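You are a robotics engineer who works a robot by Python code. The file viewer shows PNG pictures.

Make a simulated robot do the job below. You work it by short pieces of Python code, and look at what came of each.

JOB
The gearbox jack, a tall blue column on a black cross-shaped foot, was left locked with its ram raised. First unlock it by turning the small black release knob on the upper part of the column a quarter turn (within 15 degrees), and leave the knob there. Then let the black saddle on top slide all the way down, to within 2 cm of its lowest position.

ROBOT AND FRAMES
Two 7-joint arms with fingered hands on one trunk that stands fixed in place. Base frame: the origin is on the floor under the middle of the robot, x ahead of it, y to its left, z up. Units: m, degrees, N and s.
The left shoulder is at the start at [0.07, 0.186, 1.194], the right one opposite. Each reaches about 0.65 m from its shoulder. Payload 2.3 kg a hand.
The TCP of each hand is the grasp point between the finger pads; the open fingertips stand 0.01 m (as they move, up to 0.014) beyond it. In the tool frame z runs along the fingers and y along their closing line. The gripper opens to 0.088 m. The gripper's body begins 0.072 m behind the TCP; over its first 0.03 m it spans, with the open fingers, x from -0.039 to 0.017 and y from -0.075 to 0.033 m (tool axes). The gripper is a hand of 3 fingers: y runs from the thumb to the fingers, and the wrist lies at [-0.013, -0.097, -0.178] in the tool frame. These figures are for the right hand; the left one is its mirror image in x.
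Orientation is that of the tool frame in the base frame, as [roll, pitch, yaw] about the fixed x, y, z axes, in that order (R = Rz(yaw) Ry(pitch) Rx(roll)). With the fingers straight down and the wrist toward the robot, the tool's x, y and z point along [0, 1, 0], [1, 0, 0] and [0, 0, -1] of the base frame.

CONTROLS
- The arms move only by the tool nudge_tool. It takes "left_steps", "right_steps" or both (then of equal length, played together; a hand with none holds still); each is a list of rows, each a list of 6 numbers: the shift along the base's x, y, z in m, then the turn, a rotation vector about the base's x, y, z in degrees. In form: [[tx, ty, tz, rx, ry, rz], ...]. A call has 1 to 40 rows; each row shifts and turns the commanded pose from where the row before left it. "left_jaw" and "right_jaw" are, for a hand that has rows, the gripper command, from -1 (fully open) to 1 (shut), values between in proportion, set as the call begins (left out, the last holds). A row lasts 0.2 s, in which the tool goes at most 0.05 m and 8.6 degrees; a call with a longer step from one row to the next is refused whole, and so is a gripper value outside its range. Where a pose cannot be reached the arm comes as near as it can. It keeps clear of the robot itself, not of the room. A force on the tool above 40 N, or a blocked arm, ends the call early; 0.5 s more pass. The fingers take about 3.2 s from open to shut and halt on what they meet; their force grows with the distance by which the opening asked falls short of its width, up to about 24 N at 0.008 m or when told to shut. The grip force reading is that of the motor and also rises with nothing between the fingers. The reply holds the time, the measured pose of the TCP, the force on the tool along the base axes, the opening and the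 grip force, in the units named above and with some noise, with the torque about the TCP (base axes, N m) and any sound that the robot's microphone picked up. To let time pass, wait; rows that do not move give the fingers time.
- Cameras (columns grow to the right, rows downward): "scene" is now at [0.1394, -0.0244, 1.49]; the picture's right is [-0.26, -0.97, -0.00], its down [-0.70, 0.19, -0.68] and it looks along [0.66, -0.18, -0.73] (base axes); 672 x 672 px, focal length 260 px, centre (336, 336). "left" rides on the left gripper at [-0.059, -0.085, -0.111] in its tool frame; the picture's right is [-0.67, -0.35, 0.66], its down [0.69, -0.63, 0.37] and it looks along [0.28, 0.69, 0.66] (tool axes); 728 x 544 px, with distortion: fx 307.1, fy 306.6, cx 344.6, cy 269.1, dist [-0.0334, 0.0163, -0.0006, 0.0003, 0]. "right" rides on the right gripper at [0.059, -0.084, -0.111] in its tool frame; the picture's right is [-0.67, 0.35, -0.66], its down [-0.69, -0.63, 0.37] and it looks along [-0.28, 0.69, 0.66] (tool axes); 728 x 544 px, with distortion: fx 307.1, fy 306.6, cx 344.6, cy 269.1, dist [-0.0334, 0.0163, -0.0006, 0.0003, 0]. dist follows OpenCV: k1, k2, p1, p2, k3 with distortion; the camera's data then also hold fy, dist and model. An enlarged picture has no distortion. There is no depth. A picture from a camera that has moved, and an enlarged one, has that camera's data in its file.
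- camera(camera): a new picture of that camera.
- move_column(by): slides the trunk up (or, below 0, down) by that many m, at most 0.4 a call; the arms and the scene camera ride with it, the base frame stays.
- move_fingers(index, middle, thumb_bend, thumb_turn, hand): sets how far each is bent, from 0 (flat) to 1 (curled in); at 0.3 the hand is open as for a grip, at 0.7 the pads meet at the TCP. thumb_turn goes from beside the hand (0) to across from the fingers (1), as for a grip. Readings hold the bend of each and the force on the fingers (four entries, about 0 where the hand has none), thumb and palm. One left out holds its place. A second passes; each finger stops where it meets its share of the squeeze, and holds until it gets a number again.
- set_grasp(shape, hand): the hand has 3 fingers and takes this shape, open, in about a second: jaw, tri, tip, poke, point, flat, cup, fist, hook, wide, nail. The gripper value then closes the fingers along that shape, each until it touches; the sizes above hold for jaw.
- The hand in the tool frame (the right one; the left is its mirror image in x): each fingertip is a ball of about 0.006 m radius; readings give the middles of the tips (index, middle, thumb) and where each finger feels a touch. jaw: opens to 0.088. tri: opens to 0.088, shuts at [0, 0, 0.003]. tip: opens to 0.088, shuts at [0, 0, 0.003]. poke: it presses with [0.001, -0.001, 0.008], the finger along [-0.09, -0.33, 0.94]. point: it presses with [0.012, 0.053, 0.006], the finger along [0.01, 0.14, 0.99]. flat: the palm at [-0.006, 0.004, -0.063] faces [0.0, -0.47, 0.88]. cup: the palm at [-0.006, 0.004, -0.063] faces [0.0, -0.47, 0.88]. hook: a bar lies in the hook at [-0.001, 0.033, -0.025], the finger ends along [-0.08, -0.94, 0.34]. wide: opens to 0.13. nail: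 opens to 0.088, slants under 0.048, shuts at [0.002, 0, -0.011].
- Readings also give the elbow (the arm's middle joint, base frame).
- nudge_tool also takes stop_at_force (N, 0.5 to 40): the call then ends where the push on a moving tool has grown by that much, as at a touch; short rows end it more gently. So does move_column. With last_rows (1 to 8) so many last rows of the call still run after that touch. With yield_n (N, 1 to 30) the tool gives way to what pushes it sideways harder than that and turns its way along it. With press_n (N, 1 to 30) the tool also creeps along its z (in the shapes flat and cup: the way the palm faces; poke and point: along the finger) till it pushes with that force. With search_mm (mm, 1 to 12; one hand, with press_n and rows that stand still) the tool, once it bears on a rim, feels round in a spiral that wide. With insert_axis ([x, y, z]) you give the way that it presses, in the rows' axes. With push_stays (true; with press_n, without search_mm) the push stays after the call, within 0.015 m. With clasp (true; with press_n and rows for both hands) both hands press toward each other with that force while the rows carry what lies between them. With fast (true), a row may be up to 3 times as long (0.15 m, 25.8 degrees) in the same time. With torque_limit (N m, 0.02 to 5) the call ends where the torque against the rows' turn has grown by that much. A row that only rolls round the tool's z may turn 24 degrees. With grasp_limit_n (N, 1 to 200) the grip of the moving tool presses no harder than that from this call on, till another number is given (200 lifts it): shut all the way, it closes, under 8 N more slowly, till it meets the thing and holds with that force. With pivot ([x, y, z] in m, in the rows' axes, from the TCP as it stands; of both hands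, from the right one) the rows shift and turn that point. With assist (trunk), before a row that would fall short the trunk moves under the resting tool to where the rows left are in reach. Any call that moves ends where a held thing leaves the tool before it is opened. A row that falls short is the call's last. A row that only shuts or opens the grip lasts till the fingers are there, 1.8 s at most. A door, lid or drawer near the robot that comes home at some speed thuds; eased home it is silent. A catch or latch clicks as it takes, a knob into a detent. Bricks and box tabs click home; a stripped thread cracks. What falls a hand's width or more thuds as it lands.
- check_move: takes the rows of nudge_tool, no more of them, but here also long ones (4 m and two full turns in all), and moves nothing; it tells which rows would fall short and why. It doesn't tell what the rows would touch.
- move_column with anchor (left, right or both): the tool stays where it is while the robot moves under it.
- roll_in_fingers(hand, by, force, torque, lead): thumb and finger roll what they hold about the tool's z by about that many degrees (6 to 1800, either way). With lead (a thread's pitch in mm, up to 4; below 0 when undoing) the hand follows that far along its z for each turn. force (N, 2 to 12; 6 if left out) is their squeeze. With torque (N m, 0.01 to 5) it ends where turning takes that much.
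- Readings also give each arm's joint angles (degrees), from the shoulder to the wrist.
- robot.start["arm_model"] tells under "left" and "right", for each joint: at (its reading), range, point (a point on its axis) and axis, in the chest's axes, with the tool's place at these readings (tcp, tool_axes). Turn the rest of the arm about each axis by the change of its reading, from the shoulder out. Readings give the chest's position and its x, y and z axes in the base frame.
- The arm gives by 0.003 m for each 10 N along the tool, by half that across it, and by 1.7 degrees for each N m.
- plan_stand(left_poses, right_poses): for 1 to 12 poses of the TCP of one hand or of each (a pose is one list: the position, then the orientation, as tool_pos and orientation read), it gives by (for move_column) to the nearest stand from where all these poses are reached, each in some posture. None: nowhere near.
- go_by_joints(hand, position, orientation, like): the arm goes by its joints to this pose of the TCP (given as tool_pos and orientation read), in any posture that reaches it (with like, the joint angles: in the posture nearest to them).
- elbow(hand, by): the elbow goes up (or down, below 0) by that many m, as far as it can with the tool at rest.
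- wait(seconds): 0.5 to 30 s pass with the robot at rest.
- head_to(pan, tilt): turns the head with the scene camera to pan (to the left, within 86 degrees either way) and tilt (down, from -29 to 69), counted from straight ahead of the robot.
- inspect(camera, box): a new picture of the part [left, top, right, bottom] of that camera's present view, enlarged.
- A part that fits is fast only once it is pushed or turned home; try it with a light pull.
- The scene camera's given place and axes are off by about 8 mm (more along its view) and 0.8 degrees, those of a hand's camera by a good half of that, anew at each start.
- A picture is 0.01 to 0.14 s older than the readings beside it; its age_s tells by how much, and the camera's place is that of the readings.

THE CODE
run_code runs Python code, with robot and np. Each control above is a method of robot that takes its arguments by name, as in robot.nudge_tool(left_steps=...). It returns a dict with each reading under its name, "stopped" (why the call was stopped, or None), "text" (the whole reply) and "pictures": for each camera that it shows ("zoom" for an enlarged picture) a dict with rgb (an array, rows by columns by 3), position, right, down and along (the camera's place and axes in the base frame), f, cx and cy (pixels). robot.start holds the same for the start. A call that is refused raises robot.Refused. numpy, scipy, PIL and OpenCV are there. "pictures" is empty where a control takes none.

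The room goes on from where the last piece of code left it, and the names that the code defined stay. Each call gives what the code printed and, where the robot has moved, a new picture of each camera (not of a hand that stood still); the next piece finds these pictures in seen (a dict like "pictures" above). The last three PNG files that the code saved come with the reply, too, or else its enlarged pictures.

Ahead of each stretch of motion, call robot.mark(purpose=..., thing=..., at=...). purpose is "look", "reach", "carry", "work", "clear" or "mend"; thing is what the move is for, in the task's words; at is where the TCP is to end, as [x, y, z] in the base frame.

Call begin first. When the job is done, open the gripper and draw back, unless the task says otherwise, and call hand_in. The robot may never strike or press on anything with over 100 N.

Request:
begin()

```text
The code runs in /workdir/runs/start0.
t: 0.0
left_tool_pos: [0.3681, 0.09, 1.3616]
left_orientation: [-180.0, 0.0, 90.2]
left_ft_force: [-1.0, 1.2, 0.1]
left_torque: [0.03, 0.01, 0.03]
left_opening: 0.0875
left_grasp_force: 0.0
left_shape: jaw
left_bend: [0.3, 0.3, 0.3, 0.97]
left_finger forces: [0.0, 0.1, 0.0, 0.1, 0.0, 0.1]
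left_fingertips: [[-0.0057, 0.0491, 0.002], [0.0092, 0.0495, 0.0029], [0.0007, -0.05, 0.001]]
left_joint angles: [153.2, 16.3, 84.1, 58.8, 110.8, 104.2, -136.1]
left_elbow: [0.1779, 0.2286, 1.3957]
right_tool_pos: [0.3442, -0.2845, 1.3969]
right_orientation: [-180.0, 0.0, 90.0]
right_ft_force: [-0.4, -0.4, -0.2]
right_torque: [-0.03, 0.03, 0.01]
right_opening: 0.0877
right_grasp_force: 0.1
right_shape: jaw
right_bend: [0.3, 0.3, 0.3, 0.97]
right_finger forces: [0.0, 0.0, 0.1, 0.1, 0.0, 0.0]
right_fingertips: [[0.0051, 0.0486, 0.0017], [-0.0093, 0.0506, 0.0034], [-0.0003, -0.0503, 0.0011]]
right_joint angles: [167.0, 28.0, 49.4, 35.2, -54.9, -107.8, 0.1]
right_elbow: [0.1313, -0.2776, 1.398]
trunk travel left (down, up): [-0.752, 0.088]
chest position: [0.0043, -0.0024, 1.1935]
chest axes: [[1.0, 0.0002, -0.0035], [-0.0002, 1.0, 0.0013], [0.0035, -0.0013, 1.0]]
head pan, tilt: [-15.0, 46.6]
at 0 s; pictures: scene, right, left
```

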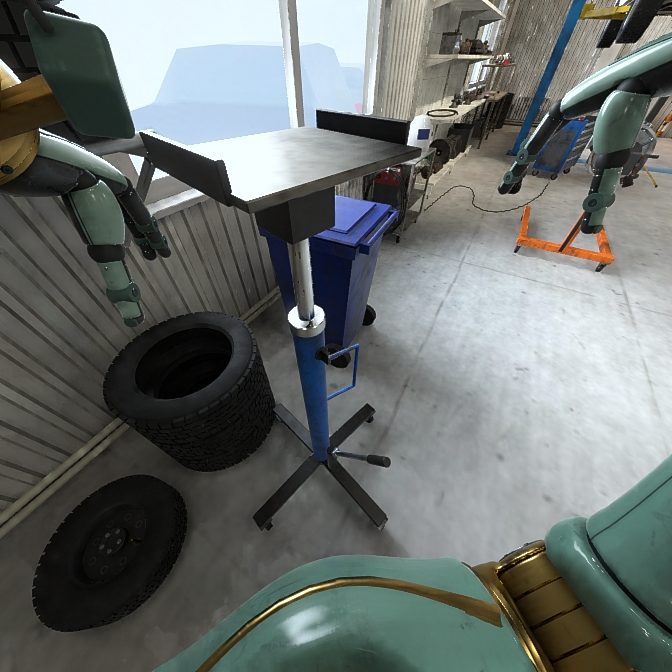

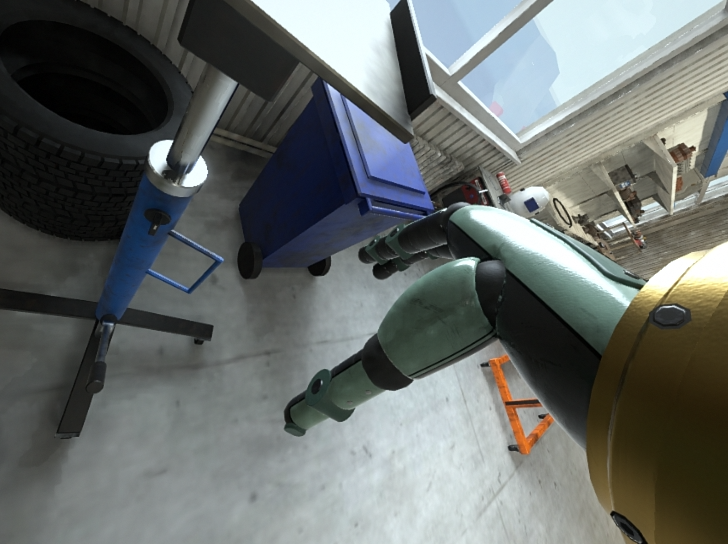

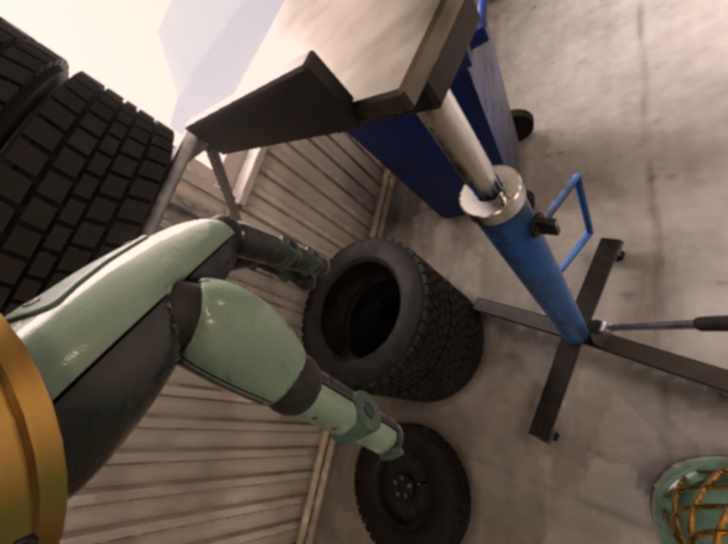

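```python
import json
from PIL import Image
S=robot.start
print(S.keys())
for k,p in S['pictures'].items():
    print(k,{a:(b if a!='rgb' else b.shape) for a,b in p.items()})
print(json.dumps(S['arm_model'],default=str))
Z={}
for cam,box in [('scene',[280,300,392,412]),('right',[110,170,230,260]),('left',[490,180,610,270])]:
    r=robot.inspect(camera=cam,box=box)
    p=r['pictures']['zoom'];Z[cam]=p
    print(cam,{a:(b if a!='rgb' else b.shape) for a,b in p.items()})
```

```text
dict_keys(['stopped', 'text', 't', 'left_tool_pos', 'left_orientation', 'left_ft_force', 'left_torque', 'left_opening', 'left_grasp_force', 'left_shape', 'left_bend', 'left_finger forces', 'left_fingertips', 'left_joint angles', 'left_elbow', 'right_tool_pos', 'right_orientation', 'right_ft_force', 'right_torque', 'right_opening', 'right_grasp_force', 'right_shape', 'right_bend', 'right_finger forces', 'right_fingertips', 'right_joint angles', 'right_elbow', 'trunk travel left (down, up)', 'chest position', 'chest axes', 'head pan, tilt', 'pictures', 'arm_model'])
scene {'position': array([ 0.1394, -0.0244,  1.49  ]), 'right': array([-2.594e-01, -9.658e-01, -3.000e-04]), 'down': array([-0.7047,  0.1895, -0.6838]), 'along': array([ 0.6604, -0.1772, -0.7297]), 'f': 260.2, 'cx': 336.0, 'cy': 336.0, 'age_s': 0.079, 'rgb': (672, 672, 3)}
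right {'position': array([ 0.261 , -0.2249,  1.508 ]), 'right': array([ 0.35  , -0.6697,  0.655 ]), 'down': array([-0.6278, -0.6867, -0.3667]), 'along': array([ 0.6953, -0.2829, -0.6607]), 'f': 307.1, 'cx': 344.6, 'cy': 269.1, 'fy': 306.6, 'dist': array([-0.0334,  0.0163, -0.0006,  0.0003,  0.    ]), 'model': 'radial', 'age_s': 0.1, 'rgb': (544, 728, 3)}
left {'position': array([0.2848, 0.0302, 1.4723]), 'right': array([-0.3493, -0.6699, -0.6552]), 'down': array([-0.6301,  0.6854, -0.365 ]), 'along': array([ 0.6936,  0.2854, -0.6614]), 'f': 307.1, 'cx': 344.6, 'cy': 269.1, 'fy': 306.6, 'dist': array([-0.0334,  0.0163, -0.0006,  0.0003,  0.    ]), 'model': 'radial', 'age_s': 0.078, 'rgb': (544, 728, 3)}
{"left": {"at": [153.25, 16.26, 84.12, 58.77, 110.81, 104.15, -136.14], "range": [[-66.0, 170.0], [-23.0, 147.0], [-147.0, 147.0], [2.0, 144.0], [-164.0, 164.0], [-115.0, 115.0], [-172.0, 172.0]], "point": [[0.0658, 0.1337, -0.0002], [0.0658, 0.1874, -0.0003], [0.0953, 0.2067, 0.0586], [0.169, 0.2298, 0.2008], [0.2024, 0.2014, 0.2572], [0.2609, 0.1051, 0.3462], [0.2943, 0.105, 0.3025]], "axis": [[0.0, -1.0, 0.0013], [-0.8945, 0.0006, 0.447], [-0.4291, -0.2811, -0.8584], [0.877, 0.0978, -0.4704], [-0.4073, 0.6706, -0.62], [0.5498, 0.7221, 0.4198], [-0.6075, 0.0008, 0.7943]], "slides": [false, false, false, false, false, false, false], "tcp": [0.3591, 0.0922, 0.1691], "tool_axes": [[-0.0008, 1.0, -0.0016], [1.0, 0.0008, 0.0071], [0.0071, -0.0016, -1.0]]}, "right": {"at": [166.95, 27.96, 49.39, 35.16, -54.88, -107.76, 0.11], "range": [[-66.0, 170.0], [-23.0, 147.0], [-147.0, 147.0], [2.0, 144.0], [-164.0, 164.0], [-115.0, 115.0], [-172.0, 172.0]], "point": [[0.0658, -0.1307, 0.0001], [0.0658, -0.1844, 0.0002], [0.0793, -0.2165, 0.0593], [0.1272, -0.276, 0.202], [0.155, -0.2946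, 0.2651], [0.2371, -0.294, 0.3829], [0.2705, -0.2941, 0.3392]], "axis": [[0.0, -1.0, 0.0013], [0.975, -0.0003, -0.2224], [0.1964, -0.4677, 0.8618], [-0.6722, 0.5756, 0.4656], [0.5716, 0.0038, 0.8205], [0.0019, -1.0, 0.0033], [0.6071, -0.0015, -0.7946]], "slides": [false, false, false, false, false, false, false], "tcp": [0.3352, -0.2817, 0.2057], "tool_axes": [[-0.0004, 1.0, -0.0022], [1.0, 0.0004, 0.0067], [0.0067, -0.0022, -1.0]]}}
scene {'position': array([ 0.1394, -0.0244,  1.49  ]), 'right': array([-2.594e-01, -9.658e-01, -3.000e-04]), 'down': array([-0.7047,  0.1895, -0.6838]), 'along': array([ 0.6604, -0.1772, -0.7297]), 'f': 1561.1, 'cx': 336.0, 'cy': 216.0, 'age_s': 0.079, 'rgb': (672, 672, 3)}
right {'position': array([ 0.261 , -0.2249,  1.508 ]), 'right': array([ 0.35  , -0.6697,  0.655 ]), 'down': array([-0.6278, -0.6867, -0.3667]), 'along': array([ 0.6953, -0.2829, -0.6607]), 'f': 1813.9, 'cx': 1407.8, 'cy': 595.8, 'age_s': 0.1, 'rgb': (543, 728, 3)}
left {'position': array([0.2848, 0.0302, 1.4723]), 'right': array([-0.3493, -0.6699, -0.6552]), 'down': array([-0.6301,  0.6854, -0.365 ]), 'along': array([ 0.6936,  0.2854, -0.6614]), 'f': 1813.9, 'cx': -864.3, 'cy': 535.6, 'age_s': 0.078, 'rgb': (543, 728, 3)}
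at 0 s; pictures: 002_zoom.png, 003_zoom.png, 004_zoom.png
```

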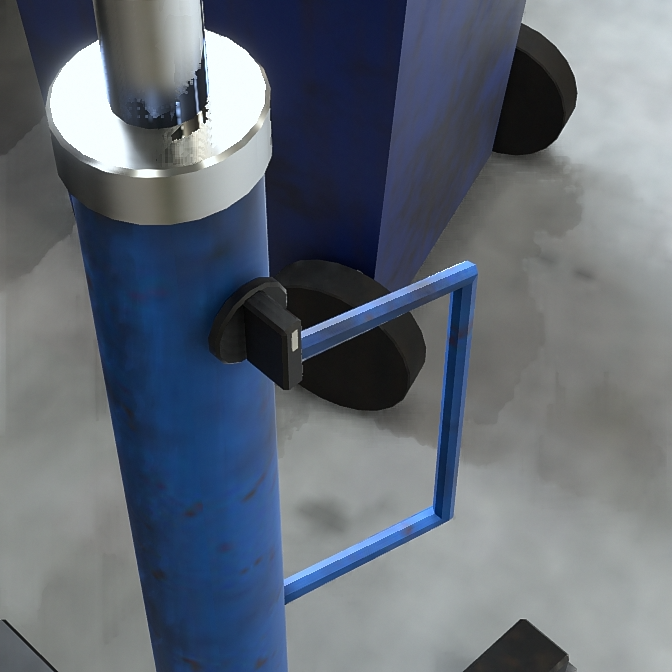

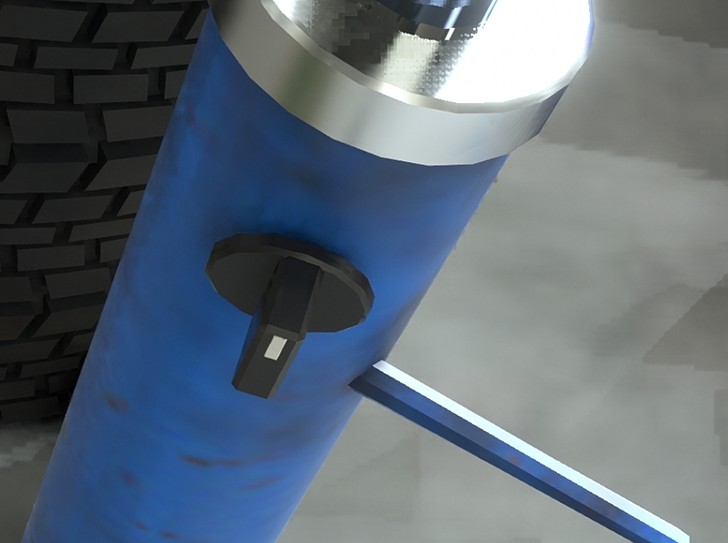

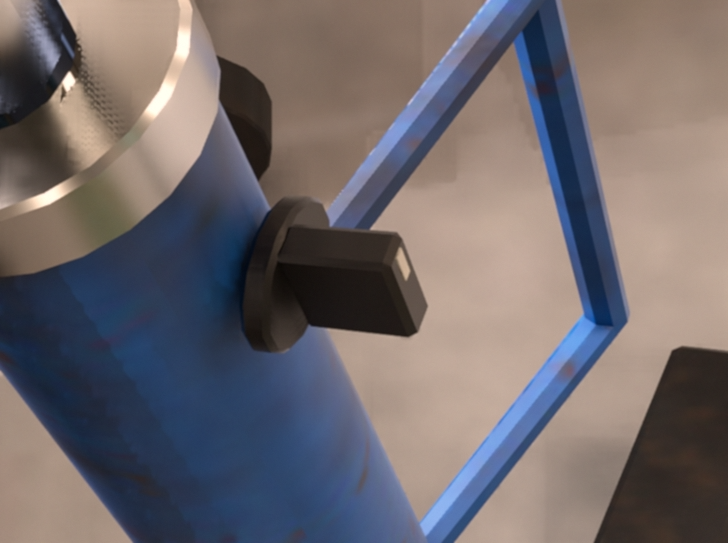

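```python
import cv2
from scipy.spatial.transform import Rotation as Rot
np.set_printoptions(precision=4,suppress=True)
def ray(p,uv):
    u,v=uv
    fy=p.get('fy',p['f'])
    if 'dist' in p:
        K=np.array([[p['f'],0,p['cx']],[0,fy,p['cy']],[0,0,1]])
        x,y=cv2.undistortPoints(np.array([[[u,v]]],float),K,np.array(p['dist']))[0,0]
    else: x,y=(u-p['cx'])/p['f'],(v-p['cy'])/fy
    d=np.array(p['along'])+x*np.array(p['right'])+y*np.array(p['down'])
    return np.array(p['position']),d/np.linalg.norm(d)
def proj(p,X):
    X=np.array(X,float)-p['position']
    c=np.array([X@p['right'],X@p['down'],X@p['along']])
    x,y=c[0]/c[2],c[1]/c[2]
    if 'dist' in p:
        k1,k2,p1,p2,k3=p['dist'];r2=x*x+y*y;s=1+k1*r2+k2*r2*r2
        x,y=x*s+2*p1*x*y+p2*(r2+2*x*x),y*s+p1*(r2+2*y*y)+2*p2*x*y
    return np.array([p['cx']+p['f']*x,p['cy']+p.get('fy',p['f'])*y])
def tri(obs):
    A=np.zeros((3,3));b=np.zeros(3);R=[]
    for p,uv in obs:
        o,d=ray(p,uv);M=np.eye(3)-np.outer(d,d);A+=M;b+=M@o;R.append((o,M))
    X=np.linalg.solve(A,b)
    return X,[round(float(np.linalg.norm(M@(X-o))),4) for o,M in R]
P=S['pictures']
def t3(s,r,l,C=Z):
    return tri([(C[k],uv) for k,uv in zip(['scene','right','left'],[s,r,l]) if uv is not None])
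print('mark',t3((295,340),(276,347),(402,263)))
print('front top',t3((297,322),(286,332),(394,245)))
print('front bottom',t3((295,387),(252,392),(420,321)))
print('root top',t3((257,292),(300,260),(288,242)))
print('handle top corner',t3((468,270),None,(545,-5)))
print('handle bot corner',t3((445,516),None,(606,323)))
print('collar center',t3((306,316),(177,164),(493,194),P))
print('saddle near corner top',t3((248,203),None,(404,91),P))
print('saddle right corner top',t3((421,148),(414,135),None,P))
print('foot near-left',t3((260,522),None,(540,437),P))
print('foot near-right',t3((382,521),(68,434),None,P))
print('foot far-right',t3((371,407),(213,331),(612,241),P))
print('pedal end',t3((388,462),(95,389),None,P))
for cam,box in [('scene',[130,80,440,390]),('scene',[230,380,410,560]),('right',[150,0,450,225]),('left',[180,0,540,270])]:
    r=robot.inspect(camera=cam,box=box)
```

```text
mark (array([ 0.5457, -0.1083,  0.9743]), [0.0072, 0.0092, 0.0068])
front top (array([ 0.5456, -0.1088,  0.9851]), [0.0076, 0.0089, 0.0075])
front bottom (array([ 0.5471, -0.1075,  0.9406]), [0.0078, 0.01, 0.0072])
root top (array([ 0.5646, -0.0956,  0.9869]), [0.0081, 0.009, 0.0077])
handle top corner (array([ 0.623 , -0.2179,  0.8908]), [0.0072, 0.0072])
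handle bot corner (array([ 0.6452, -0.2265,  0.6243]), [0.0074, 0.0074])
collar center (array([ 0.6007, -0.0695,  1.0713]), [0.0047, 0.0088, 0.009])
saddle near corner top (array([ 0.4377, -0.0089,  1.3859]), [0.0022, 0.0022])
saddle right corner top (array([ 0.5552, -0.2635,  1.4047]), [0.0051, 0.0051])
foot near-left (array([0.4189, 0.2807, 0.0159]), [0.0142, 0.0142])
foot near-right (array([ 0.2827, -0.2741,  0.0426]), [0.0092, 0.0092])
foot far-right (array([ 0.8218, -0.4131,  0.0651]), [0.0121, 0.0272, 0.0211])
pedal end (array([ 0.3477, -0.2301,  0.6927]), [0.0081, 0.0081])
at 0 s; pictures: 006_zoom.png, 007_zoom.png, 008_zoom.png
```

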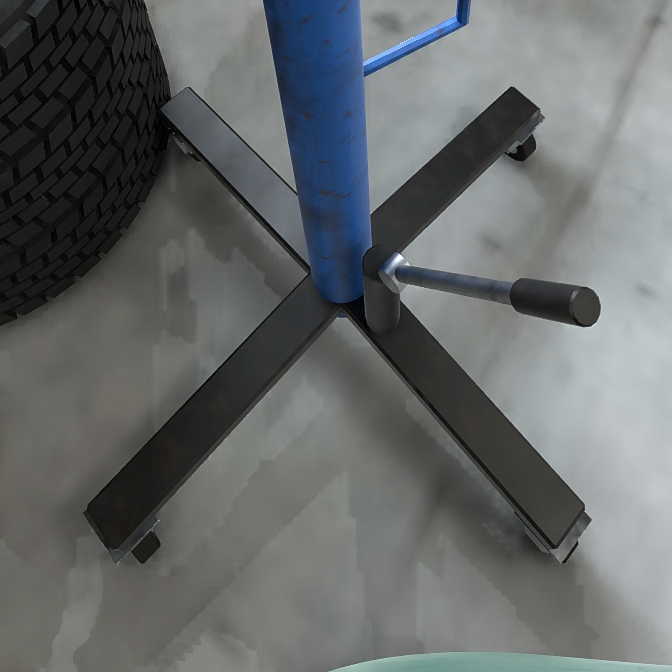

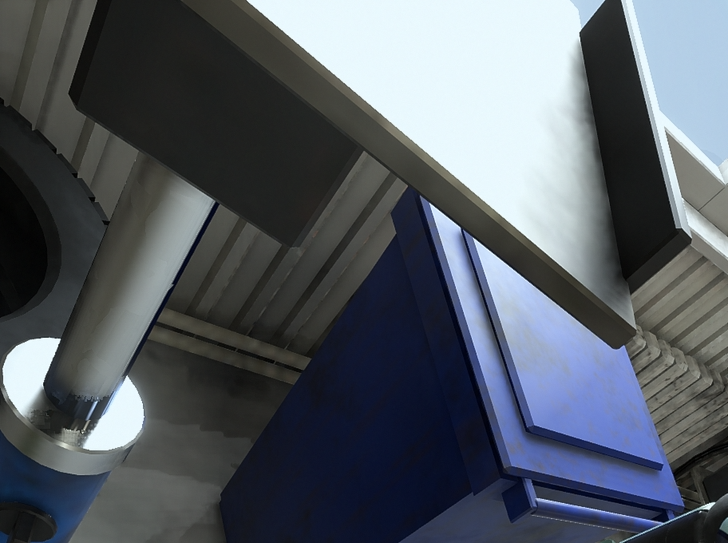

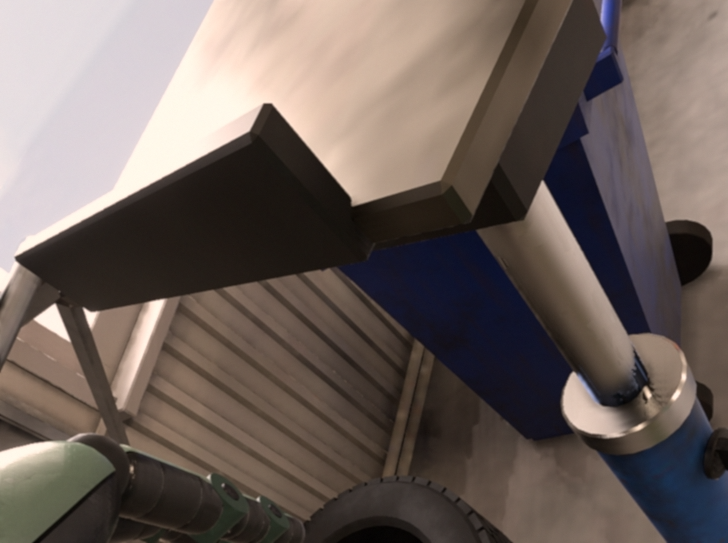

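```python
def zoom(cam,box):
    return robot.inspect(camera=cam,box=box)['pictures']['zoom']
def sheet(ps,name,cols=2):
    ims=[p['rgb'] for p in ps]
    h=max(i.shape[0] for i in ims);w=max(i.shape[1] for i in ims)
    rows=(len(ims)+cols-1)//cols
    o=np.zeros((h*rows,w*cols,3),np.uint8)
    for k,i in enumerate(ims): o[(k//cols)*h:(k//cols)*h+i.shape[0],(k%cols)*w:(k%cols)*w+i.shape[1]]=i
    Image.fromarray(o).save(name)
def RR(o): return Rot.from_euler('xyz',o,degrees=True).as_matrix()
def tips(r,h):
    return np.array(r[h+'_tool_pos'])+np.array(r[h+'_fingertips'])@RR(r[h+'_orientation']).T
def over(p,pts,name=None,gamma=1.0):
    im=(255*(p['rgb']/255.)**gamma).astype(np.uint8).copy()
    for X in pts:
        u=proj(p,X);cv2.circle(im,(int(round(u[0])),int(round(u[1]))),3,(255,0,0),-1)
    if name: Image.fromarray(im).save(name)
    return im
Zs1=zoom('scene',[80,225,192,337]);Zs2=zoom('scene',[495,135,607,247]);Zr1=zoom('right',[230,225,470,450])
over(Zs1,tips(S,'left'),'a.png');over(Zs2,tips(S,'right'),'b.png');over(Zr1,tips(S,'right'),'c.png')
for p,h in [(Zs1,'left'),(Zs2,'right'),(Zr1,'right')]:
    print([proj(p,X) for X in tips(S,h)],p['rgb'].shape)
```

```text
[array([469.4622, 148.4234]), array([374.431 , 164.2567]), array([257.4208, 538.6684])] (672, 672, 3)
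[array([ 46.6725, 307.8812]), array([101.7089, 307.6951]), array([567.7535, 530.872 ])] (672, 672, 3)
[array([386.1836,  89.5867]), array([420.789 , 126.0822]), array([210.8385, 500.5919])] (543, 728, 3)
at 0 s; pictures: a.png, b.png, c.png
```

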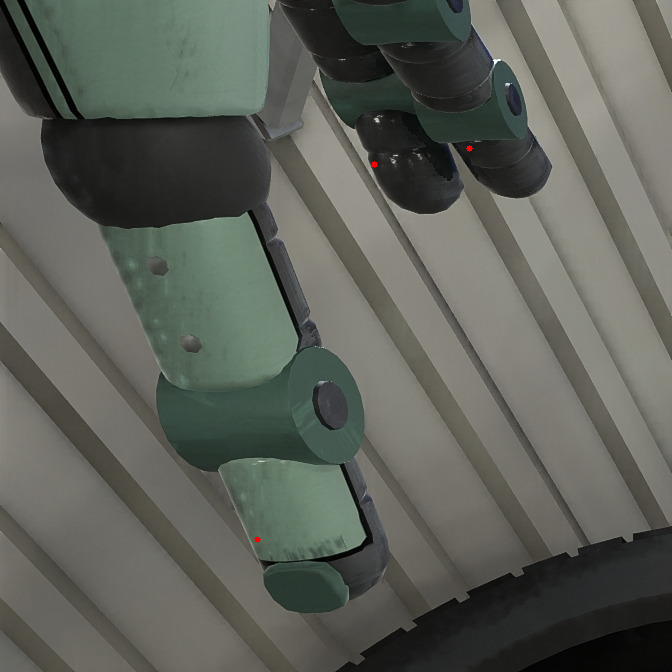

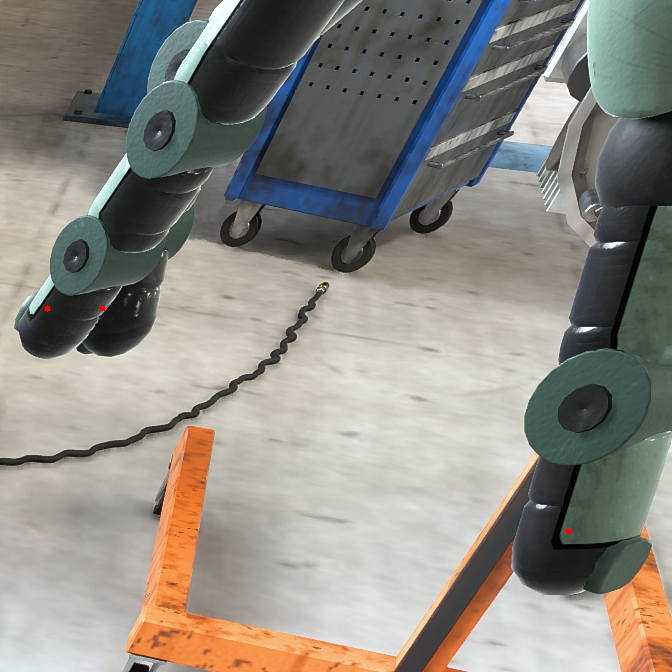

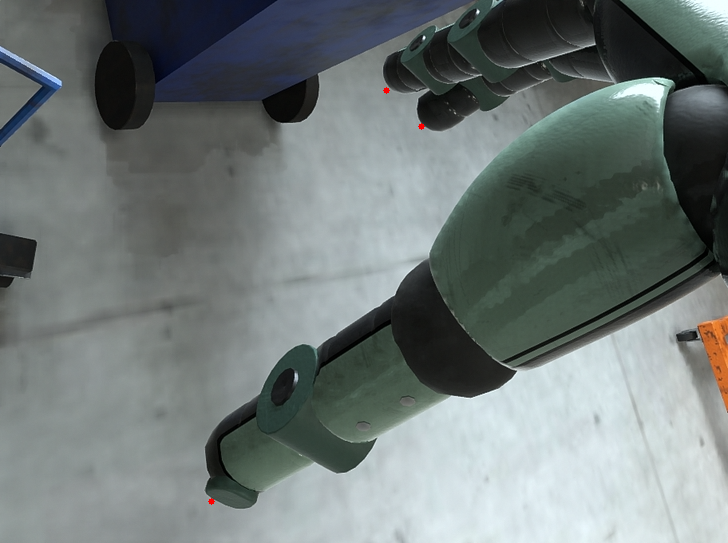

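```python
Zl1=zoom('left',[260,225,380,315]);Zl2=zoom('left',[320,385,440,475]);Zr2=zoom('right',[330,215,450,305]);Zr3=zoom('right',[260,360,380,450])
def sheet2(ims,name,cols=2): sheet([{'rgb':i} for i in ims],name,cols)
sheet2([over(Zl1,tips(S,'left'),gamma=.7),over(Zl2,tips(S,'left'),gamma=.7),over(Zr2,tips(S,'right'),gamma=.7),over(Zr3,tips(S,'right'),gamma=.7)],'a.png')
Fs=zoom('scene',[230,380,410,560]);Fr=zoom('right',[0,220,300,445]);Fl=zoom('left',[420,220,720,445]);Ss=zoom('scene',[130,50,440,360])
sheet2([over(Fr,[],gamma=.7),over(Fl,[],gamma=.7)],'b.png')
sheet2([over(Fs,[],gamma=.7),over(Ss,[],gamma=.7)],'c.png')
Sr=zoom('right',[150,0,450,225]);Sl=zoom('left',[180,0,540,270])
```

```text
at 0 s; pictures: a.png, b.png, c.png
```

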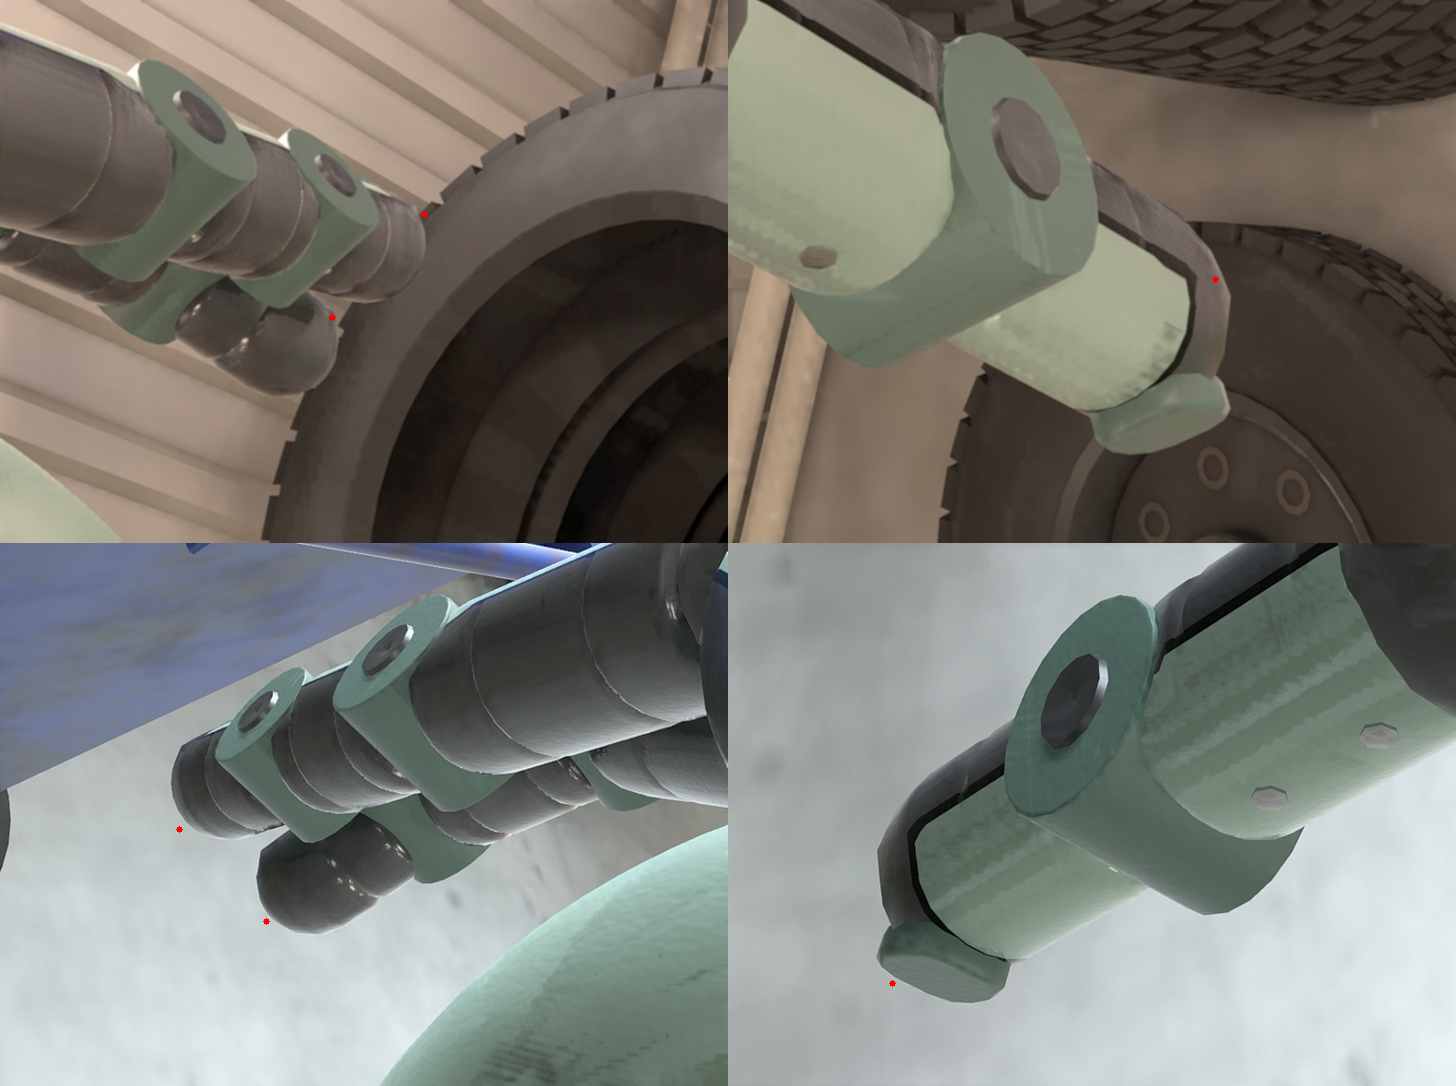

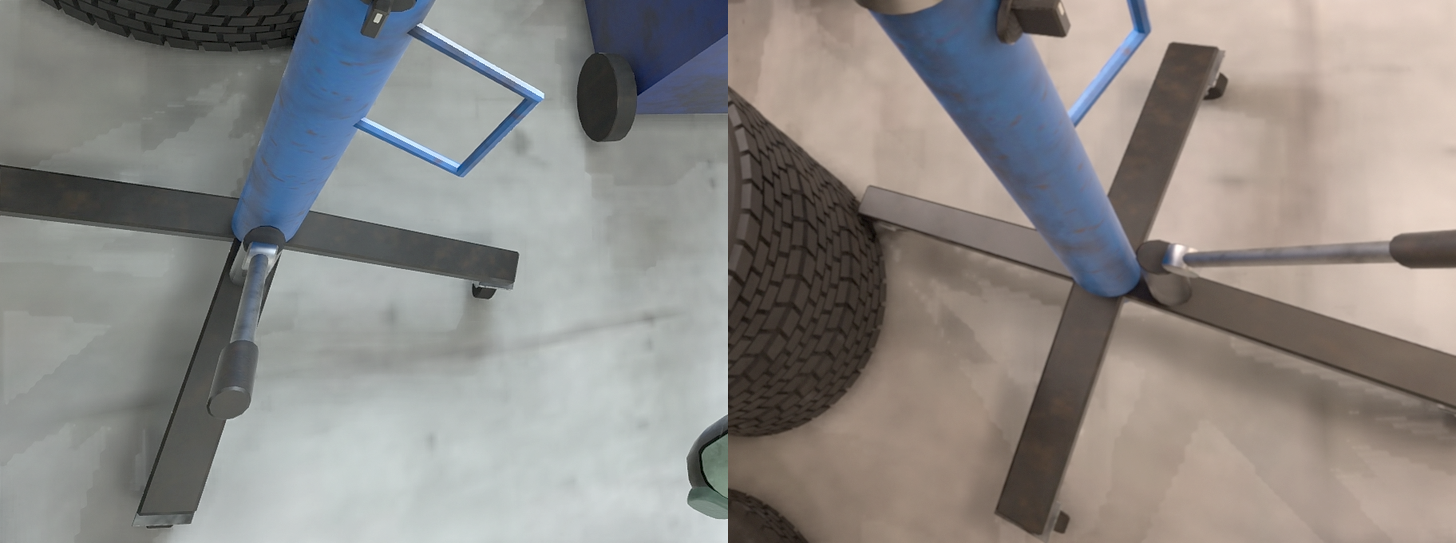

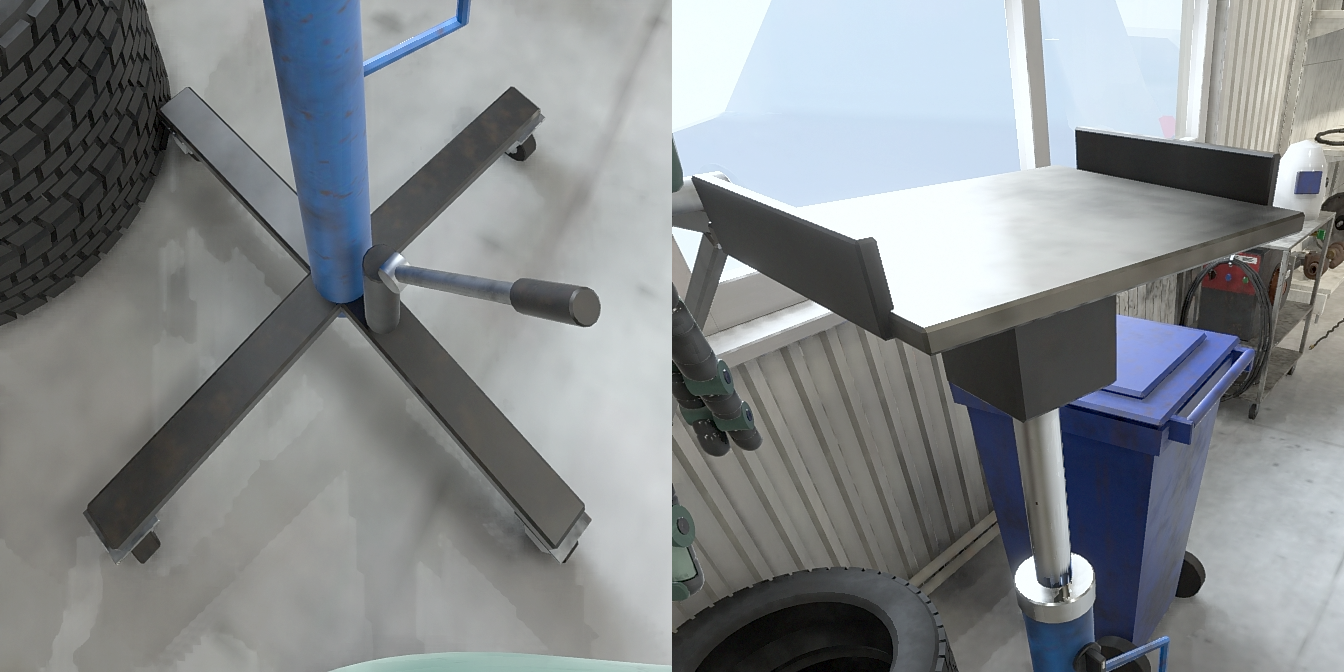

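```python
from scipy.optimize import least_squares
def corr(p,c):
    q=dict(p);M=np.array([p['right'],p['down'],p['along']]).T
    M2=M@Rot.from_rotvec(c[3:]).as_matrix()
    q['position']=p['position']+M@c[:3];q['right'],q['down'],q['along']=M2.T
    return q
s,r_,l='scene','right','left'
feat={
'mark':[(s,Z[s],(295,340),2),(r_,Z[r_],(276,347),2),(l,Z[l],(402,263),2)],
'ftop':[(s,Z[s],(297,322),4),(r_,Z[r_],(286,332),4),(l,Z[l],(394,245),4)],
'fbot':[(s,Z[s],(295,387),4),(r_,Z[r_],(252,392),4),(l,Z[l],(420,321),4)],
'rtop':[(s,Z[s],(257,292),4),(r_,Z[r_],(300,260),4),(l,Z[l],(288,242),4)],
'hb':[(s,Z[s],(445,516),5),(r_,Fr,(461,170),2),(l,Z[l],(606,323),5)],
'ht':[(s,Z[s],(468,272),5),(r_,Fr,(537,97),2),(l,P[l],(578,177),1.5)],
'fR1':[(s,Fs,(512,87),2),(r_,Fr,(518,252),2),(l,Fl,(1170-728,43),2)],
'fR2':[(s,Fs,(539,110),2),(r_,Fr,(514,281),2),(l,Fl,(1217-728,47),2)],
'fB1':[(s,Fs,(188,87),2),(l,Fl,(869-728,185),2)],
'fB2':[(s,Fs,(161,108),2),(l,Fl,(860-728,208),2)],
'fL1':[(s,Fs,(85,511),2),(l,Fl,(996-728,512),2)],
'fL2':[(s,Fs,(114,549),2),(l,Fl,(1041-728,533),2)],
'fN1':[(s,Fs,(555,547),2),(r_,Fr,(140,514),2)],
'fN2':[(s,Fs,(585,507),2),(r_,Fr,(194,511),2)],
'pedal':[(s,Fs,(586,306),2),(r_,Fr,(229,403),2)],
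'sadN':[(s,Ss,(926-672,329),2),(l,Sl,(443,183),3)],
'lipN':[(s,Ss,(872-672,238),2),(l,Sl,(268,104),3)],
'lipF':[(s,Ss,(692-672,177),2),(l,Sl,(16,257),3)],
'sadR':[(s,Ss,(1302-672,214),2),(r_,Sr,(634,330),3)],
'lipR':[(s,Ss,(1276-672,154),2),(r_,Sr,(687,232),3)],
'blkN':[(s,Ss,(1024-672,421),2),(r_,Sr,(74,106),3),(l,Sl,(524,219),3)],
'blkR':[(s,Ss,(1116-672,381),2),(r_,Sr,(293,248),3)],
}
known=[(s,Zs1,(517,165),6,tips(S,l)[0]),(s,Zs1,(424,177),6,tips(S,l)[1]),(s,Zs2,(48,330),6,tips(S,r_)[0]),(s,Zs2,(112,327),6,tips(S,r_)[1]),
(l,Zl1,(376,253),10,tips(S,l)[0]),(l,Zl1,(287,347),10,tips(S,l)[1]),(r_,Zr2,(222,245),10,tips(S,r_)[0]),(r_,Zr2,(307,342),10,tips(S,r_)[1]),
(s,Zs1,(335,555),20,tips(S,l)[2]),(s,Zs2,(565,550),20,tips(S,r_)[2]),(l,Zl2,(422,330),30,tips(S,l)[2]),(r_,Zr3,(232,337),30,tips(S,r_)[2])]
hand={'tpin':[(s,Zs1,(330,405),l),(l,Zl2,(297,148),l),(s,Zs2,(584,407),r_),(r_,Zr3,(343,157),r_)],
'dip':[(s,Zs1,(515,99),l),(l,Zl1,(333,176),l),(s,Zs2,(75,256),r_),(r_,Zr2,(257,169),r_)]}
cams=[s,r_,l];names=list(feat)
x0=np.concatenate([np.zeros(18)]+[tri([(p,uv) for c,p,uv,sg in feat[n]])[0] for n in names]+[[.01,-.05,-.02],[.01,.05,-.02]])
def res(x):
    C={c:x[6*i:6*i+6] for i,c in enumerate(cams)};o=[]
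    for c in cams:
        k=1 if c==s else .55
        o+=list(C[c][:3]/(np.array([.005,.005,.008])*k))+list(C[c][3:]/np.radians(.55*k))
    X={n:x[18+3*i:21+3*i] for i,n in enumerate(names)}
    for n in names:
        for c,p,uv,sg in feat[n]: o+=list((proj(corr(p,C[c]),X[n])-uv)/sg)
    for c,p,uv,sg,W in known: o+=list((proj(corr(p,C[c]),W)-uv)/sg)
    for i,n in enumerate(hand):
        T=x[len(x)-6+3*i:len(x)-3+3*i]
        for c,p,uv,h in hand[n]:
            W=np.array(S[h+'_tool_pos'])+RR(S[h+'_orientation'])@(T*[1 if h==r_ else -1,1,1])
            o+=list((proj(corr(p,C[c]),W)-uv)/6)
    zs=[X[n][2] for n in names if n[0]=='f' and n[1] in 'RBLN']
    o+=list((np.array(zs)-np.mean(zs))/.003)
    o+=list((X['hb']-X['ht'])[:2]/.002)+[(X['sadN'][2]-X['sadR'][2])/.002,(X['lipN'][2]-X['lipF'][2])/.002,(X['blkN'][2]-X['blkR'][2])/.002]
    return np.array(o)
sol=least_squares(res,x0,loss='soft_l1')
C={c:sol.x[6*i:6*i+6] for i,c in enumerate(cams)}
X={n:sol.x[18+3*i:21+3*i] for i,n in enumerate(names)}
print(np.sqrt(np.mean(sol.fun**2)))
for c in cams: print(c,C[c][:3],np.degrees(C[c][3:]))
for n in names: print(n,X[n],tri([(corr(p,C[c]),uv) for c,p,uv,sg in feat[n]])[1])
ang=lambda v:np.degrees(np.arctan2(v[1],v[0]))
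print(ang(X['fB1']+X['fB2']-X['fN1']-X['fN2']),ang(X['fL1']+X['fL2']-X['fR1']-X['fR2'])-90,ang(X['sadN']-X['sadR'])-90,ang(X['lipF']-X['lipN']),ang(X['rtop']-X['ftop']))
print('foot centre',np.mean([X[n] for n in names if n[0]=='f' and n[1] in 'RBLN'],0))
print('collar',tri([(corr(Z[s],C[s]),(159,98)),(corr(Sr,C[r_]),(73,394)),(corr(Sl,C[l]),(625,388))]))
```

```text
0.45462599009539617
scene [-0.0058 -0.0003 -0.0039] [0.2133 0.0756 0.1333]
right [-0.0028  0.0021 -0.0065] [-0.6264 -0.4435 -0.0134]
left [ 0.0045 -0.0035 -0.0024] [-0.0073  0.0335 -0.6047]
mark [ 0.5331 -0.1074  0.9906] [0.0001, 0.0001, 0.0001]
ftop [ 0.5336 -0.1077  0.9999] [0.0008, 0.0003, 0.0008]
fbot [ 0.5342 -0.1067  0.9583] [0.0004, 0.0004, 0.0001]
rtop [ 0.5523 -0.0947  1.0012] [0.0013, 0.0002, 0.0012]
hb [ 0.6263 -0.2169  0.6723] [0.0021, 0.0019, 0.0013]
ht [ 0.6255 -0.2182  0.8973] [0.0005, 0.0004, 0.0009]
fR1 [ 0.8215 -0.3896  0.1192] [0.001, 0.0005, 0.0006]
fR2 [ 0.7739 -0.418   0.1193] [0.0007, 0.0011, 0.0009]
fB1 [0.9543 0.098  0.1192] [0.0002, 0.0002]
fB2 [0.9295 0.141  0.1192] [0.002, 0.002]
fL1 [0.4343 0.2815 0.1191] [0.0001, 0.0001]
fL2 [0.3879 0.2501 0.1192] [0.0011, 0.0011]
fN1 [ 0.2564 -0.2394  0.1192] [0.0009, 0.0009]
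fN2 [ 0.2836 -0.2868  0.1192] [0.0003, 0.0003]
pedal [ 0.3379 -0.2206  0.7152] [0.0001, 0.0001]
sadN [ 0.409  -0.0055  1.4024] [0.0001, 0.0001]
lipN [0.4297 0.0081 1.4323] [0.0001, 0.0001]
lipF [0.5979 0.1116 1.4323] [0.0003, 0.0003]
sadR [ 0.5583 -0.2626  1.4026] [0.0, 0.0]
lipR [ 0.5846 -0.2495  1.4319] [0.0001, 0.0001]
blkN [ 0.5309 -0.053   1.2929] [0.0006, 0.0004, 0.0002]
blkR [ 0.5789 -0.1352  1.2931] [0.0001, 0.0001]
29.65720584781862 30.002369876974285 30.131201004768187 31.60170397661678 34.78315397614691
foot centre [ 0.6052 -0.0704  0.1192]
collar (array([ 0.5911, -0.0697,  1.0819]), [0.0009, 0.0012, 0.002])
at 0 s; pictures: none, as the robot has not moved
```

```python
a=np.array([np.cos(np.radians(30)),np.sin(np.radians(30)),0]) # into the column
rt=np.array([a[1],-a[0],0]);up=np.array([0,0,1.])
face=np.array([0.534,-0.107,0.979])
G=face+0.010*a
def frame(phi,z=a):
    # phi: angle of tool y from up, positive clockwise as seen by the viewer
    y=Rot.from_rotvec(z*np.radians(phi)).apply(up);return np.array([np.cross(y,z),y,z]).T
def eul(R): return Rot.from_matrix(R).as_euler('xyz',degrees=True)
AM=S['arm_model']
def fk(h,q):
    m=AM[h];R=np.eye(3);t=np.zeros(3);pts=[]
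    for i in range(7):
        p=np.array(m['point'][i]);ax=np.array(m['axis'][i]);pts.append(R@p+t)
        Ri=Rot.from_rotvec(ax/np.linalg.norm(ax)*np.radians(q[i]-m['at'][i])).as_matrix()
        t=R@(p-Ri@p)+t;R=R@Ri
    return R@np.array(m['tcp'])+t,R@np.array(m['tool_axes']).T,np.array(pts)
def ik(h,pos,R,q0,dz=0,w=1e-4):
    ch=np.array(S['chest position'])+[0,0,dz];lo,hi=np.array(AM[h]['range']).T
    def f(q):
        p,Rq,_=fk(h,q)
        return np.concatenate([(p+ch-pos),0.2*Rot.from_matrix(Rq@R.T).as_rotvec(),w*np.radians(q-q0)*10])
    so=least_squares(f,np.clip(q0,lo+1,hi-1),bounds=(lo,hi))
    return so.x,np.linalg.norm(so.fun[:6]),fk(h,so.x)[2]+ch
def step(p0,R0,p1,R1): return list(np.array(p1)-p0)+list(np.degrees(Rot.from_matrix(R1@R0.T).as_rotvec()))
p0=np.array(S['right_tool_pos']);R0=RR(S['right_orientation'])
for phi in (90,-90):
  for d in (-90,90):
    R1=frame(phi);pre=G-0.09*a
    rows=[step(p0,R0,pre,R1),step(pre,R1,G,R1),step(G,R1,G,frame(phi+d/2)),step(G,frame(phi+d/2),G,frame(phi+d))]
    c=robot.check_move(right_steps=rows)
    print(phi,d,c['text'])
    print(robot.plan_stand(right_poses=[list(pre)+list(eul(R1))]+[list(G)+list(eul(frame(phi+d*k))) for k in (0,.5,1)])['text'])
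```

```text
90 -90 right hand would fall short: row 1, 2, 3, 4 (row 1: joint 4 at its end (1 is at the shoulder); short by 0.187 m and 43.0 degrees; the last pose is in reach with the trunk moved by -0.1 m; with assist the robot looks for a place from which the rows are in reach)
right fingertips at the last pose, as now bent (base frame): [[0.541, -0.096, 1.028], [0.549, -0.107, 1.029], [0.542, -0.101, 0.929]]
solution.py:74: UserWarning: Gimbal lock detected. Setting third angle to zero since it is not possible to uniquely determine all angles.
by: -0.2
90 90 right hand would fall short: row 1, 2, 3, 4 (row 1: joint 4 at its end (1 is at the shoulder); short by 0.187 m and 43.0 degrees; another posture of the arm reaches the last pose; with assist the robot looks for a place from which the rows are in reach)
right fingertips at the last pose, as now bent (base frame): [[0.546, -0.104, 0.93], [0.54, -0.092, 0.929], [0.542, -0.101, 1.029]]
by: -0.1
-90 -90 right hand would fall short: row 1, 2, 3, 4 (row 1: joint 1 at its end (1 is at the shoulder); short by 0.131 m and 40.0 degrees; another posture of the arm reaches the last pose; with assist the robot looks for a place from which the rows are in reach)
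right fingertips at the last pose, as now bent (base frame): [[0.546, -0.104, 0.93], [0.54, -0.092, 0.929], [0.542, -0.101, 1.029]]
by: -0.2
-90 90 right hand would fall short: row 1, 2, 3, 4 (row 1: joint 1 at its end (1 is at the shoulder); short by 0.131 m and 40.0 degrees; the last pose is in reach with the trunk moved by -0.1 m; with assist the robot looks for a place from which the rows are in reach)
right fingertips at the last pose, as now bent (base frame): [[0.541, -0.096, 1.028], [0.549, -0.107, 1.029], [0.542, -0.101, 0.929]]
by: -0.2
at 0 s; pictures: scene
```

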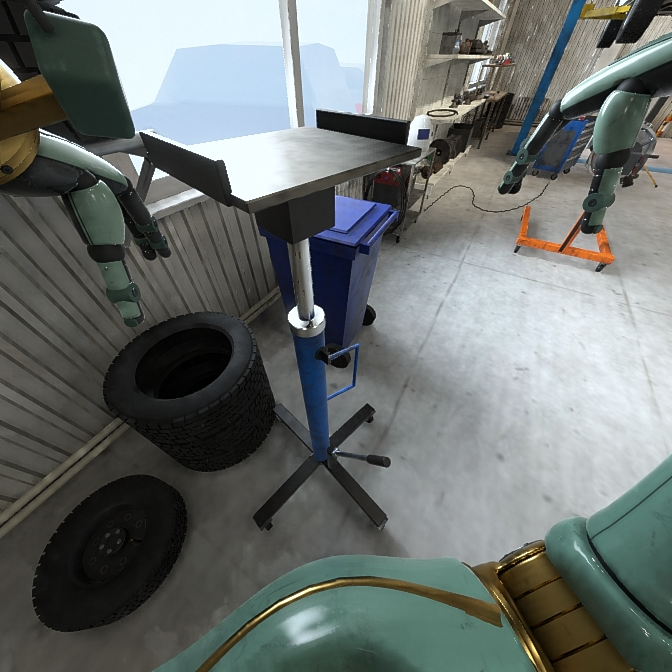

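```python
rng=np.random.default_rng(0)
lo,hi=np.array(AM['right']['range']).T
q0=np.array(S['right_joint angles'])
import time
t0=time.time()
def ikc(pos,R,q,dz,w=3e-4):
    # continuous, with a pull to mid-range
    ch=np.array(S['chest position'])+[0,0,dz];mid=(lo+hi)/2;hr=(hi-lo)/2
    def f(x):
        p,Rq,_=fk('right',x)
        return np.concatenate([(p+ch-pos),0.2*Rot.from_matrix(Rq@R.T).as_rotvec(),0.003*np.radians(x-q),0.003*((x-mid)/hr)**3])
    so=least_squares(f,np.clip(q,lo+1,hi-1),bounds=(lo,hi),max_nfev=40,x_scale=50)
    return so.x,np.linalg.norm(so.fun[:6]),fk('right',so.x)[2]+ch
for dz in (-0.15,-0.22):
  for phi in (90,-90):
    for seed in ([40,20,0,60,0,30,0],[40,20,0,60,0,-30,0],[60,40,30,60,-60,-60,0]):
        q=np.array(seed,float)
        for _ in range(2): q,e,pts=ikc(G,frame(phi),q,dz)
        print('dz',dz,'phi',phi,q.round(),round(e,4),'elbow',pts[3].round(2),'j6',pts[5].round(2))
        for d in (-1,1):
            qq=q.copy()
            for k in (30,60,95): qq,e,pts=ikc(G,frame(phi+d*k),qq,dz)
            print('     ',d,qq.round(),round(e,4),'elbow',pts[3].round(2),'j6',pts[5].round(2))
print(time.time()-t0)
```

```text
dz -0.15 phi 90 [ 96.  32.  63. 109.  -6.  85.  24.] 0.0 elbow [ 0.28 -0.29  1.05] j6 [ 0.34 -0.11  0.97]
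      -1 [ 93.  30.  38.  80. -68.  86. -11.] 0.0 elbow [ 0.28 -0.29  1.04] j6 [ 0.4  -0.21  0.88]
      1 [ 96.  48.  90. 100.  73.  44.  34.] 0.0001 elbow [ 0.24 -0.34  1.06] j6 [ 0.39 -0.19  1.08]
dz -0.15 phi 90 [ 94.  32.  66. 109.  -7.  85.  22.] 0.0 elbow [ 0.27 -0.29  1.05] j6 [ 0.34 -0.11  0.97]
      -1 [ 92.  31.  40.  80. -69.  84. -12.] 0.0 elbow [ 0.27 -0.29  1.03] j6 [ 0.4  -0.21  0.88]
      1 [ 94.  48.  92. 100.  72.  45.  33.] 0.0001 elbow [ 0.24 -0.34  1.06] j6 [ 0.39 -0.19  1.08]
dz -0.15 phi 90 [ 77.  36.  87. 109. -15.  82.   7.] 0.0 elbow [ 0.26 -0.3   1.  ] j6 [ 0.34 -0.11  0.97]
      -1 [ 83.  37.  58.  80. -81.  74. -15.] 0.0 elbow [ 0.26 -0.31  1.01] j6 [ 0.4  -0.21  0.88]
      1 [ 84.  47. 106. 100.  69.  52.  30.] 0.0001 elbow [ 0.24 -0.34  1.03] j6 [ 0.39 -0.19  1.08]
dz -0.15 phi -90 [117.  10.  -9.  73. -81.  85. -46.] 0.0 elbow [ 0.28 -0.23  1.13] j6 [ 0.44 -0.27  0.99]
      -1 [ 144.  -12.   -7.  103.  -67.   31. -127.] 0.0003 elbow [ 0.22 -0.14  1.21] j6 [ 0.38 -0.17  1.07]
      1 [ 92.  30.  40.  83. -62.  87.  -8.] 0.0 elbow [ 0.28 -0.29  1.03] j6 [ 0.39 -0.19  0.88]
dz -0.15 phi -90 [112.  36.  32.  73.  60. -58. 139.] 0.0 elbow [ 0.26 -0.31  1.1 ] j6 [ 0.44 -0.27  0.99]
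      -1 [139.  22.  25. 103.  37.   8. 100.] 0.0001 elbow [ 0.23 -0.26  1.19] j6 [ 0.38 -0.17  1.07]
      1 [ 78.  38.  66.  83. 102. -72. 166.] 0.0001 elbow [ 0.26 -0.31  1.  ] j6 [ 0.39 -0.19  0.88]
dz -0.15 phi -90 [104.  43.  50.  73.  44. -50. 146.] 0.0 elbow [ 0.25 -0.33  1.07] j6 [ 0.44 -0.27  0.99]
      -1 [140.  20.  23. 103.  26.   7. 113.] 0.0001 elbow [ 0.23 -0.26  1.2 ] j6 [ 0.38 -0.17  1.07]
      1 [ 73.  40.  74.  83.  98. -68. 165.] 0.0001 elbow [ 0.25 -0.32  0.98] j6 [ 0.39 -0.19  0.88]
dz -0.22 phi 90 [110.  33.  64. 113.   7.  82.  20.] 0.0 elbow [ 0.26 -0.29  1.03] j6 [ 0.34 -0.11  0.97]
      -1 [110.  32.  33.  91. -61.  81. -11.] 0.0 elbow [ 0.27 -0.3   1.02] j6 [ 0.4  -0.21  0.88]
      1 [106.  45.  93.  95.  85.  53.  28.] 0.0001 elbow [ 0.24 -0.33  1.02] j6 [ 0.39 -0.19  1.08]
dz -0.22 phi 90 [112.  32.  61. 113.   8.  82.  22.] 0.0 elbow [ 0.26 -0.29  1.04] j6 [ 0.34 -0.11  0.97]
      -1 [111.  30.  30.  91. -59.  83. -10.] 0.0 elbow [ 0.27 -0.29  1.03] j6 [ 0.4  -0.21  0.88]
      1 [107.  45.  91.  95.  86.  51.  28.] 0.0001 elbow [ 0.24 -0.33  1.03] j6 [ 0.39 -0.19  1.08]
dz -0.22 phi 90 [ 97.  36.  79. 113.   2.  83.   8.] 0.0 elbow [ 0.27 -0.3   0.99] j6 [ 0.34 -0.11  0.97]
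      -1 [102.  39.  47.  91. -69.  72. -16.] 0.0 elbow [ 0.26 -0.32  1.  ] j6 [ 0.4  -0.21  0.88]
      1 [100.  45. 102.  95.  81.  57.  27.] 0.0001 elbow [ 0.25 -0.33  1.01] j6 [ 0.39 -0.19  1.08]
dz -0.22 phi -90 [129.   9. -11.  75. -82.  84. -36.] 0.0 elbow [ 0.26 -0.23  1.1 ] j6 [ 0.44 -0.27  0.99]
      -1 [ 154.   -5.   -2.   98. -101.   24.  -95.] 0.0001 elbow [ 0.19 -0.17  1.17] j6 [ 0.38 -0.17  1.07]
      1 [109.  32.  36.  94. -55.  83.  -9.] 0.0 elbow [ 0.27 -0.3   1.02] j6 [ 0.39 -0.19  0.88]
dz -0.22 phi -90 [125.  34.  27.  75.  61. -57. 149.] 0.0 elbow [ 0.24 -0.31  1.07] j6 [ 0.44 -0.27  0.99]
      -1 [153.  10.  13.  98.  38. -10. 114.] 0.0001 elbow [ 0.19 -0.22  1.17] j6 [ 0.38 -0.17  1.07]
      1 [ 93.  43.  63.  94. 112. -67. 162.] 0.0 elbow [ 0.25 -0.33  0.97] j6 [ 0.39 -0.19  0.88]
dz -0.22 phi -90 [119.  41.  43.  75.  45. -50. 156.] 0.0001 elbow [ 0.24 -0.33  1.05] j6 [ 0.44 -0.27  0.99]
      -1 [153.  11.  15.  98.  26.  -9. 124.] 0.0001 elbow [ 0.19 -0.23  1.16] j6 [ 0.38 -0.17  1.07]
      1 [ 87.  44.  70.  94. 109. -62. 161.] 0.0 elbow [ 0.25 -0.33  0.96] j6 [ 0.39 -0.19  0.88]
2.6612367630004883
at 0 s; pictures: none, as the robot has not moved
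```

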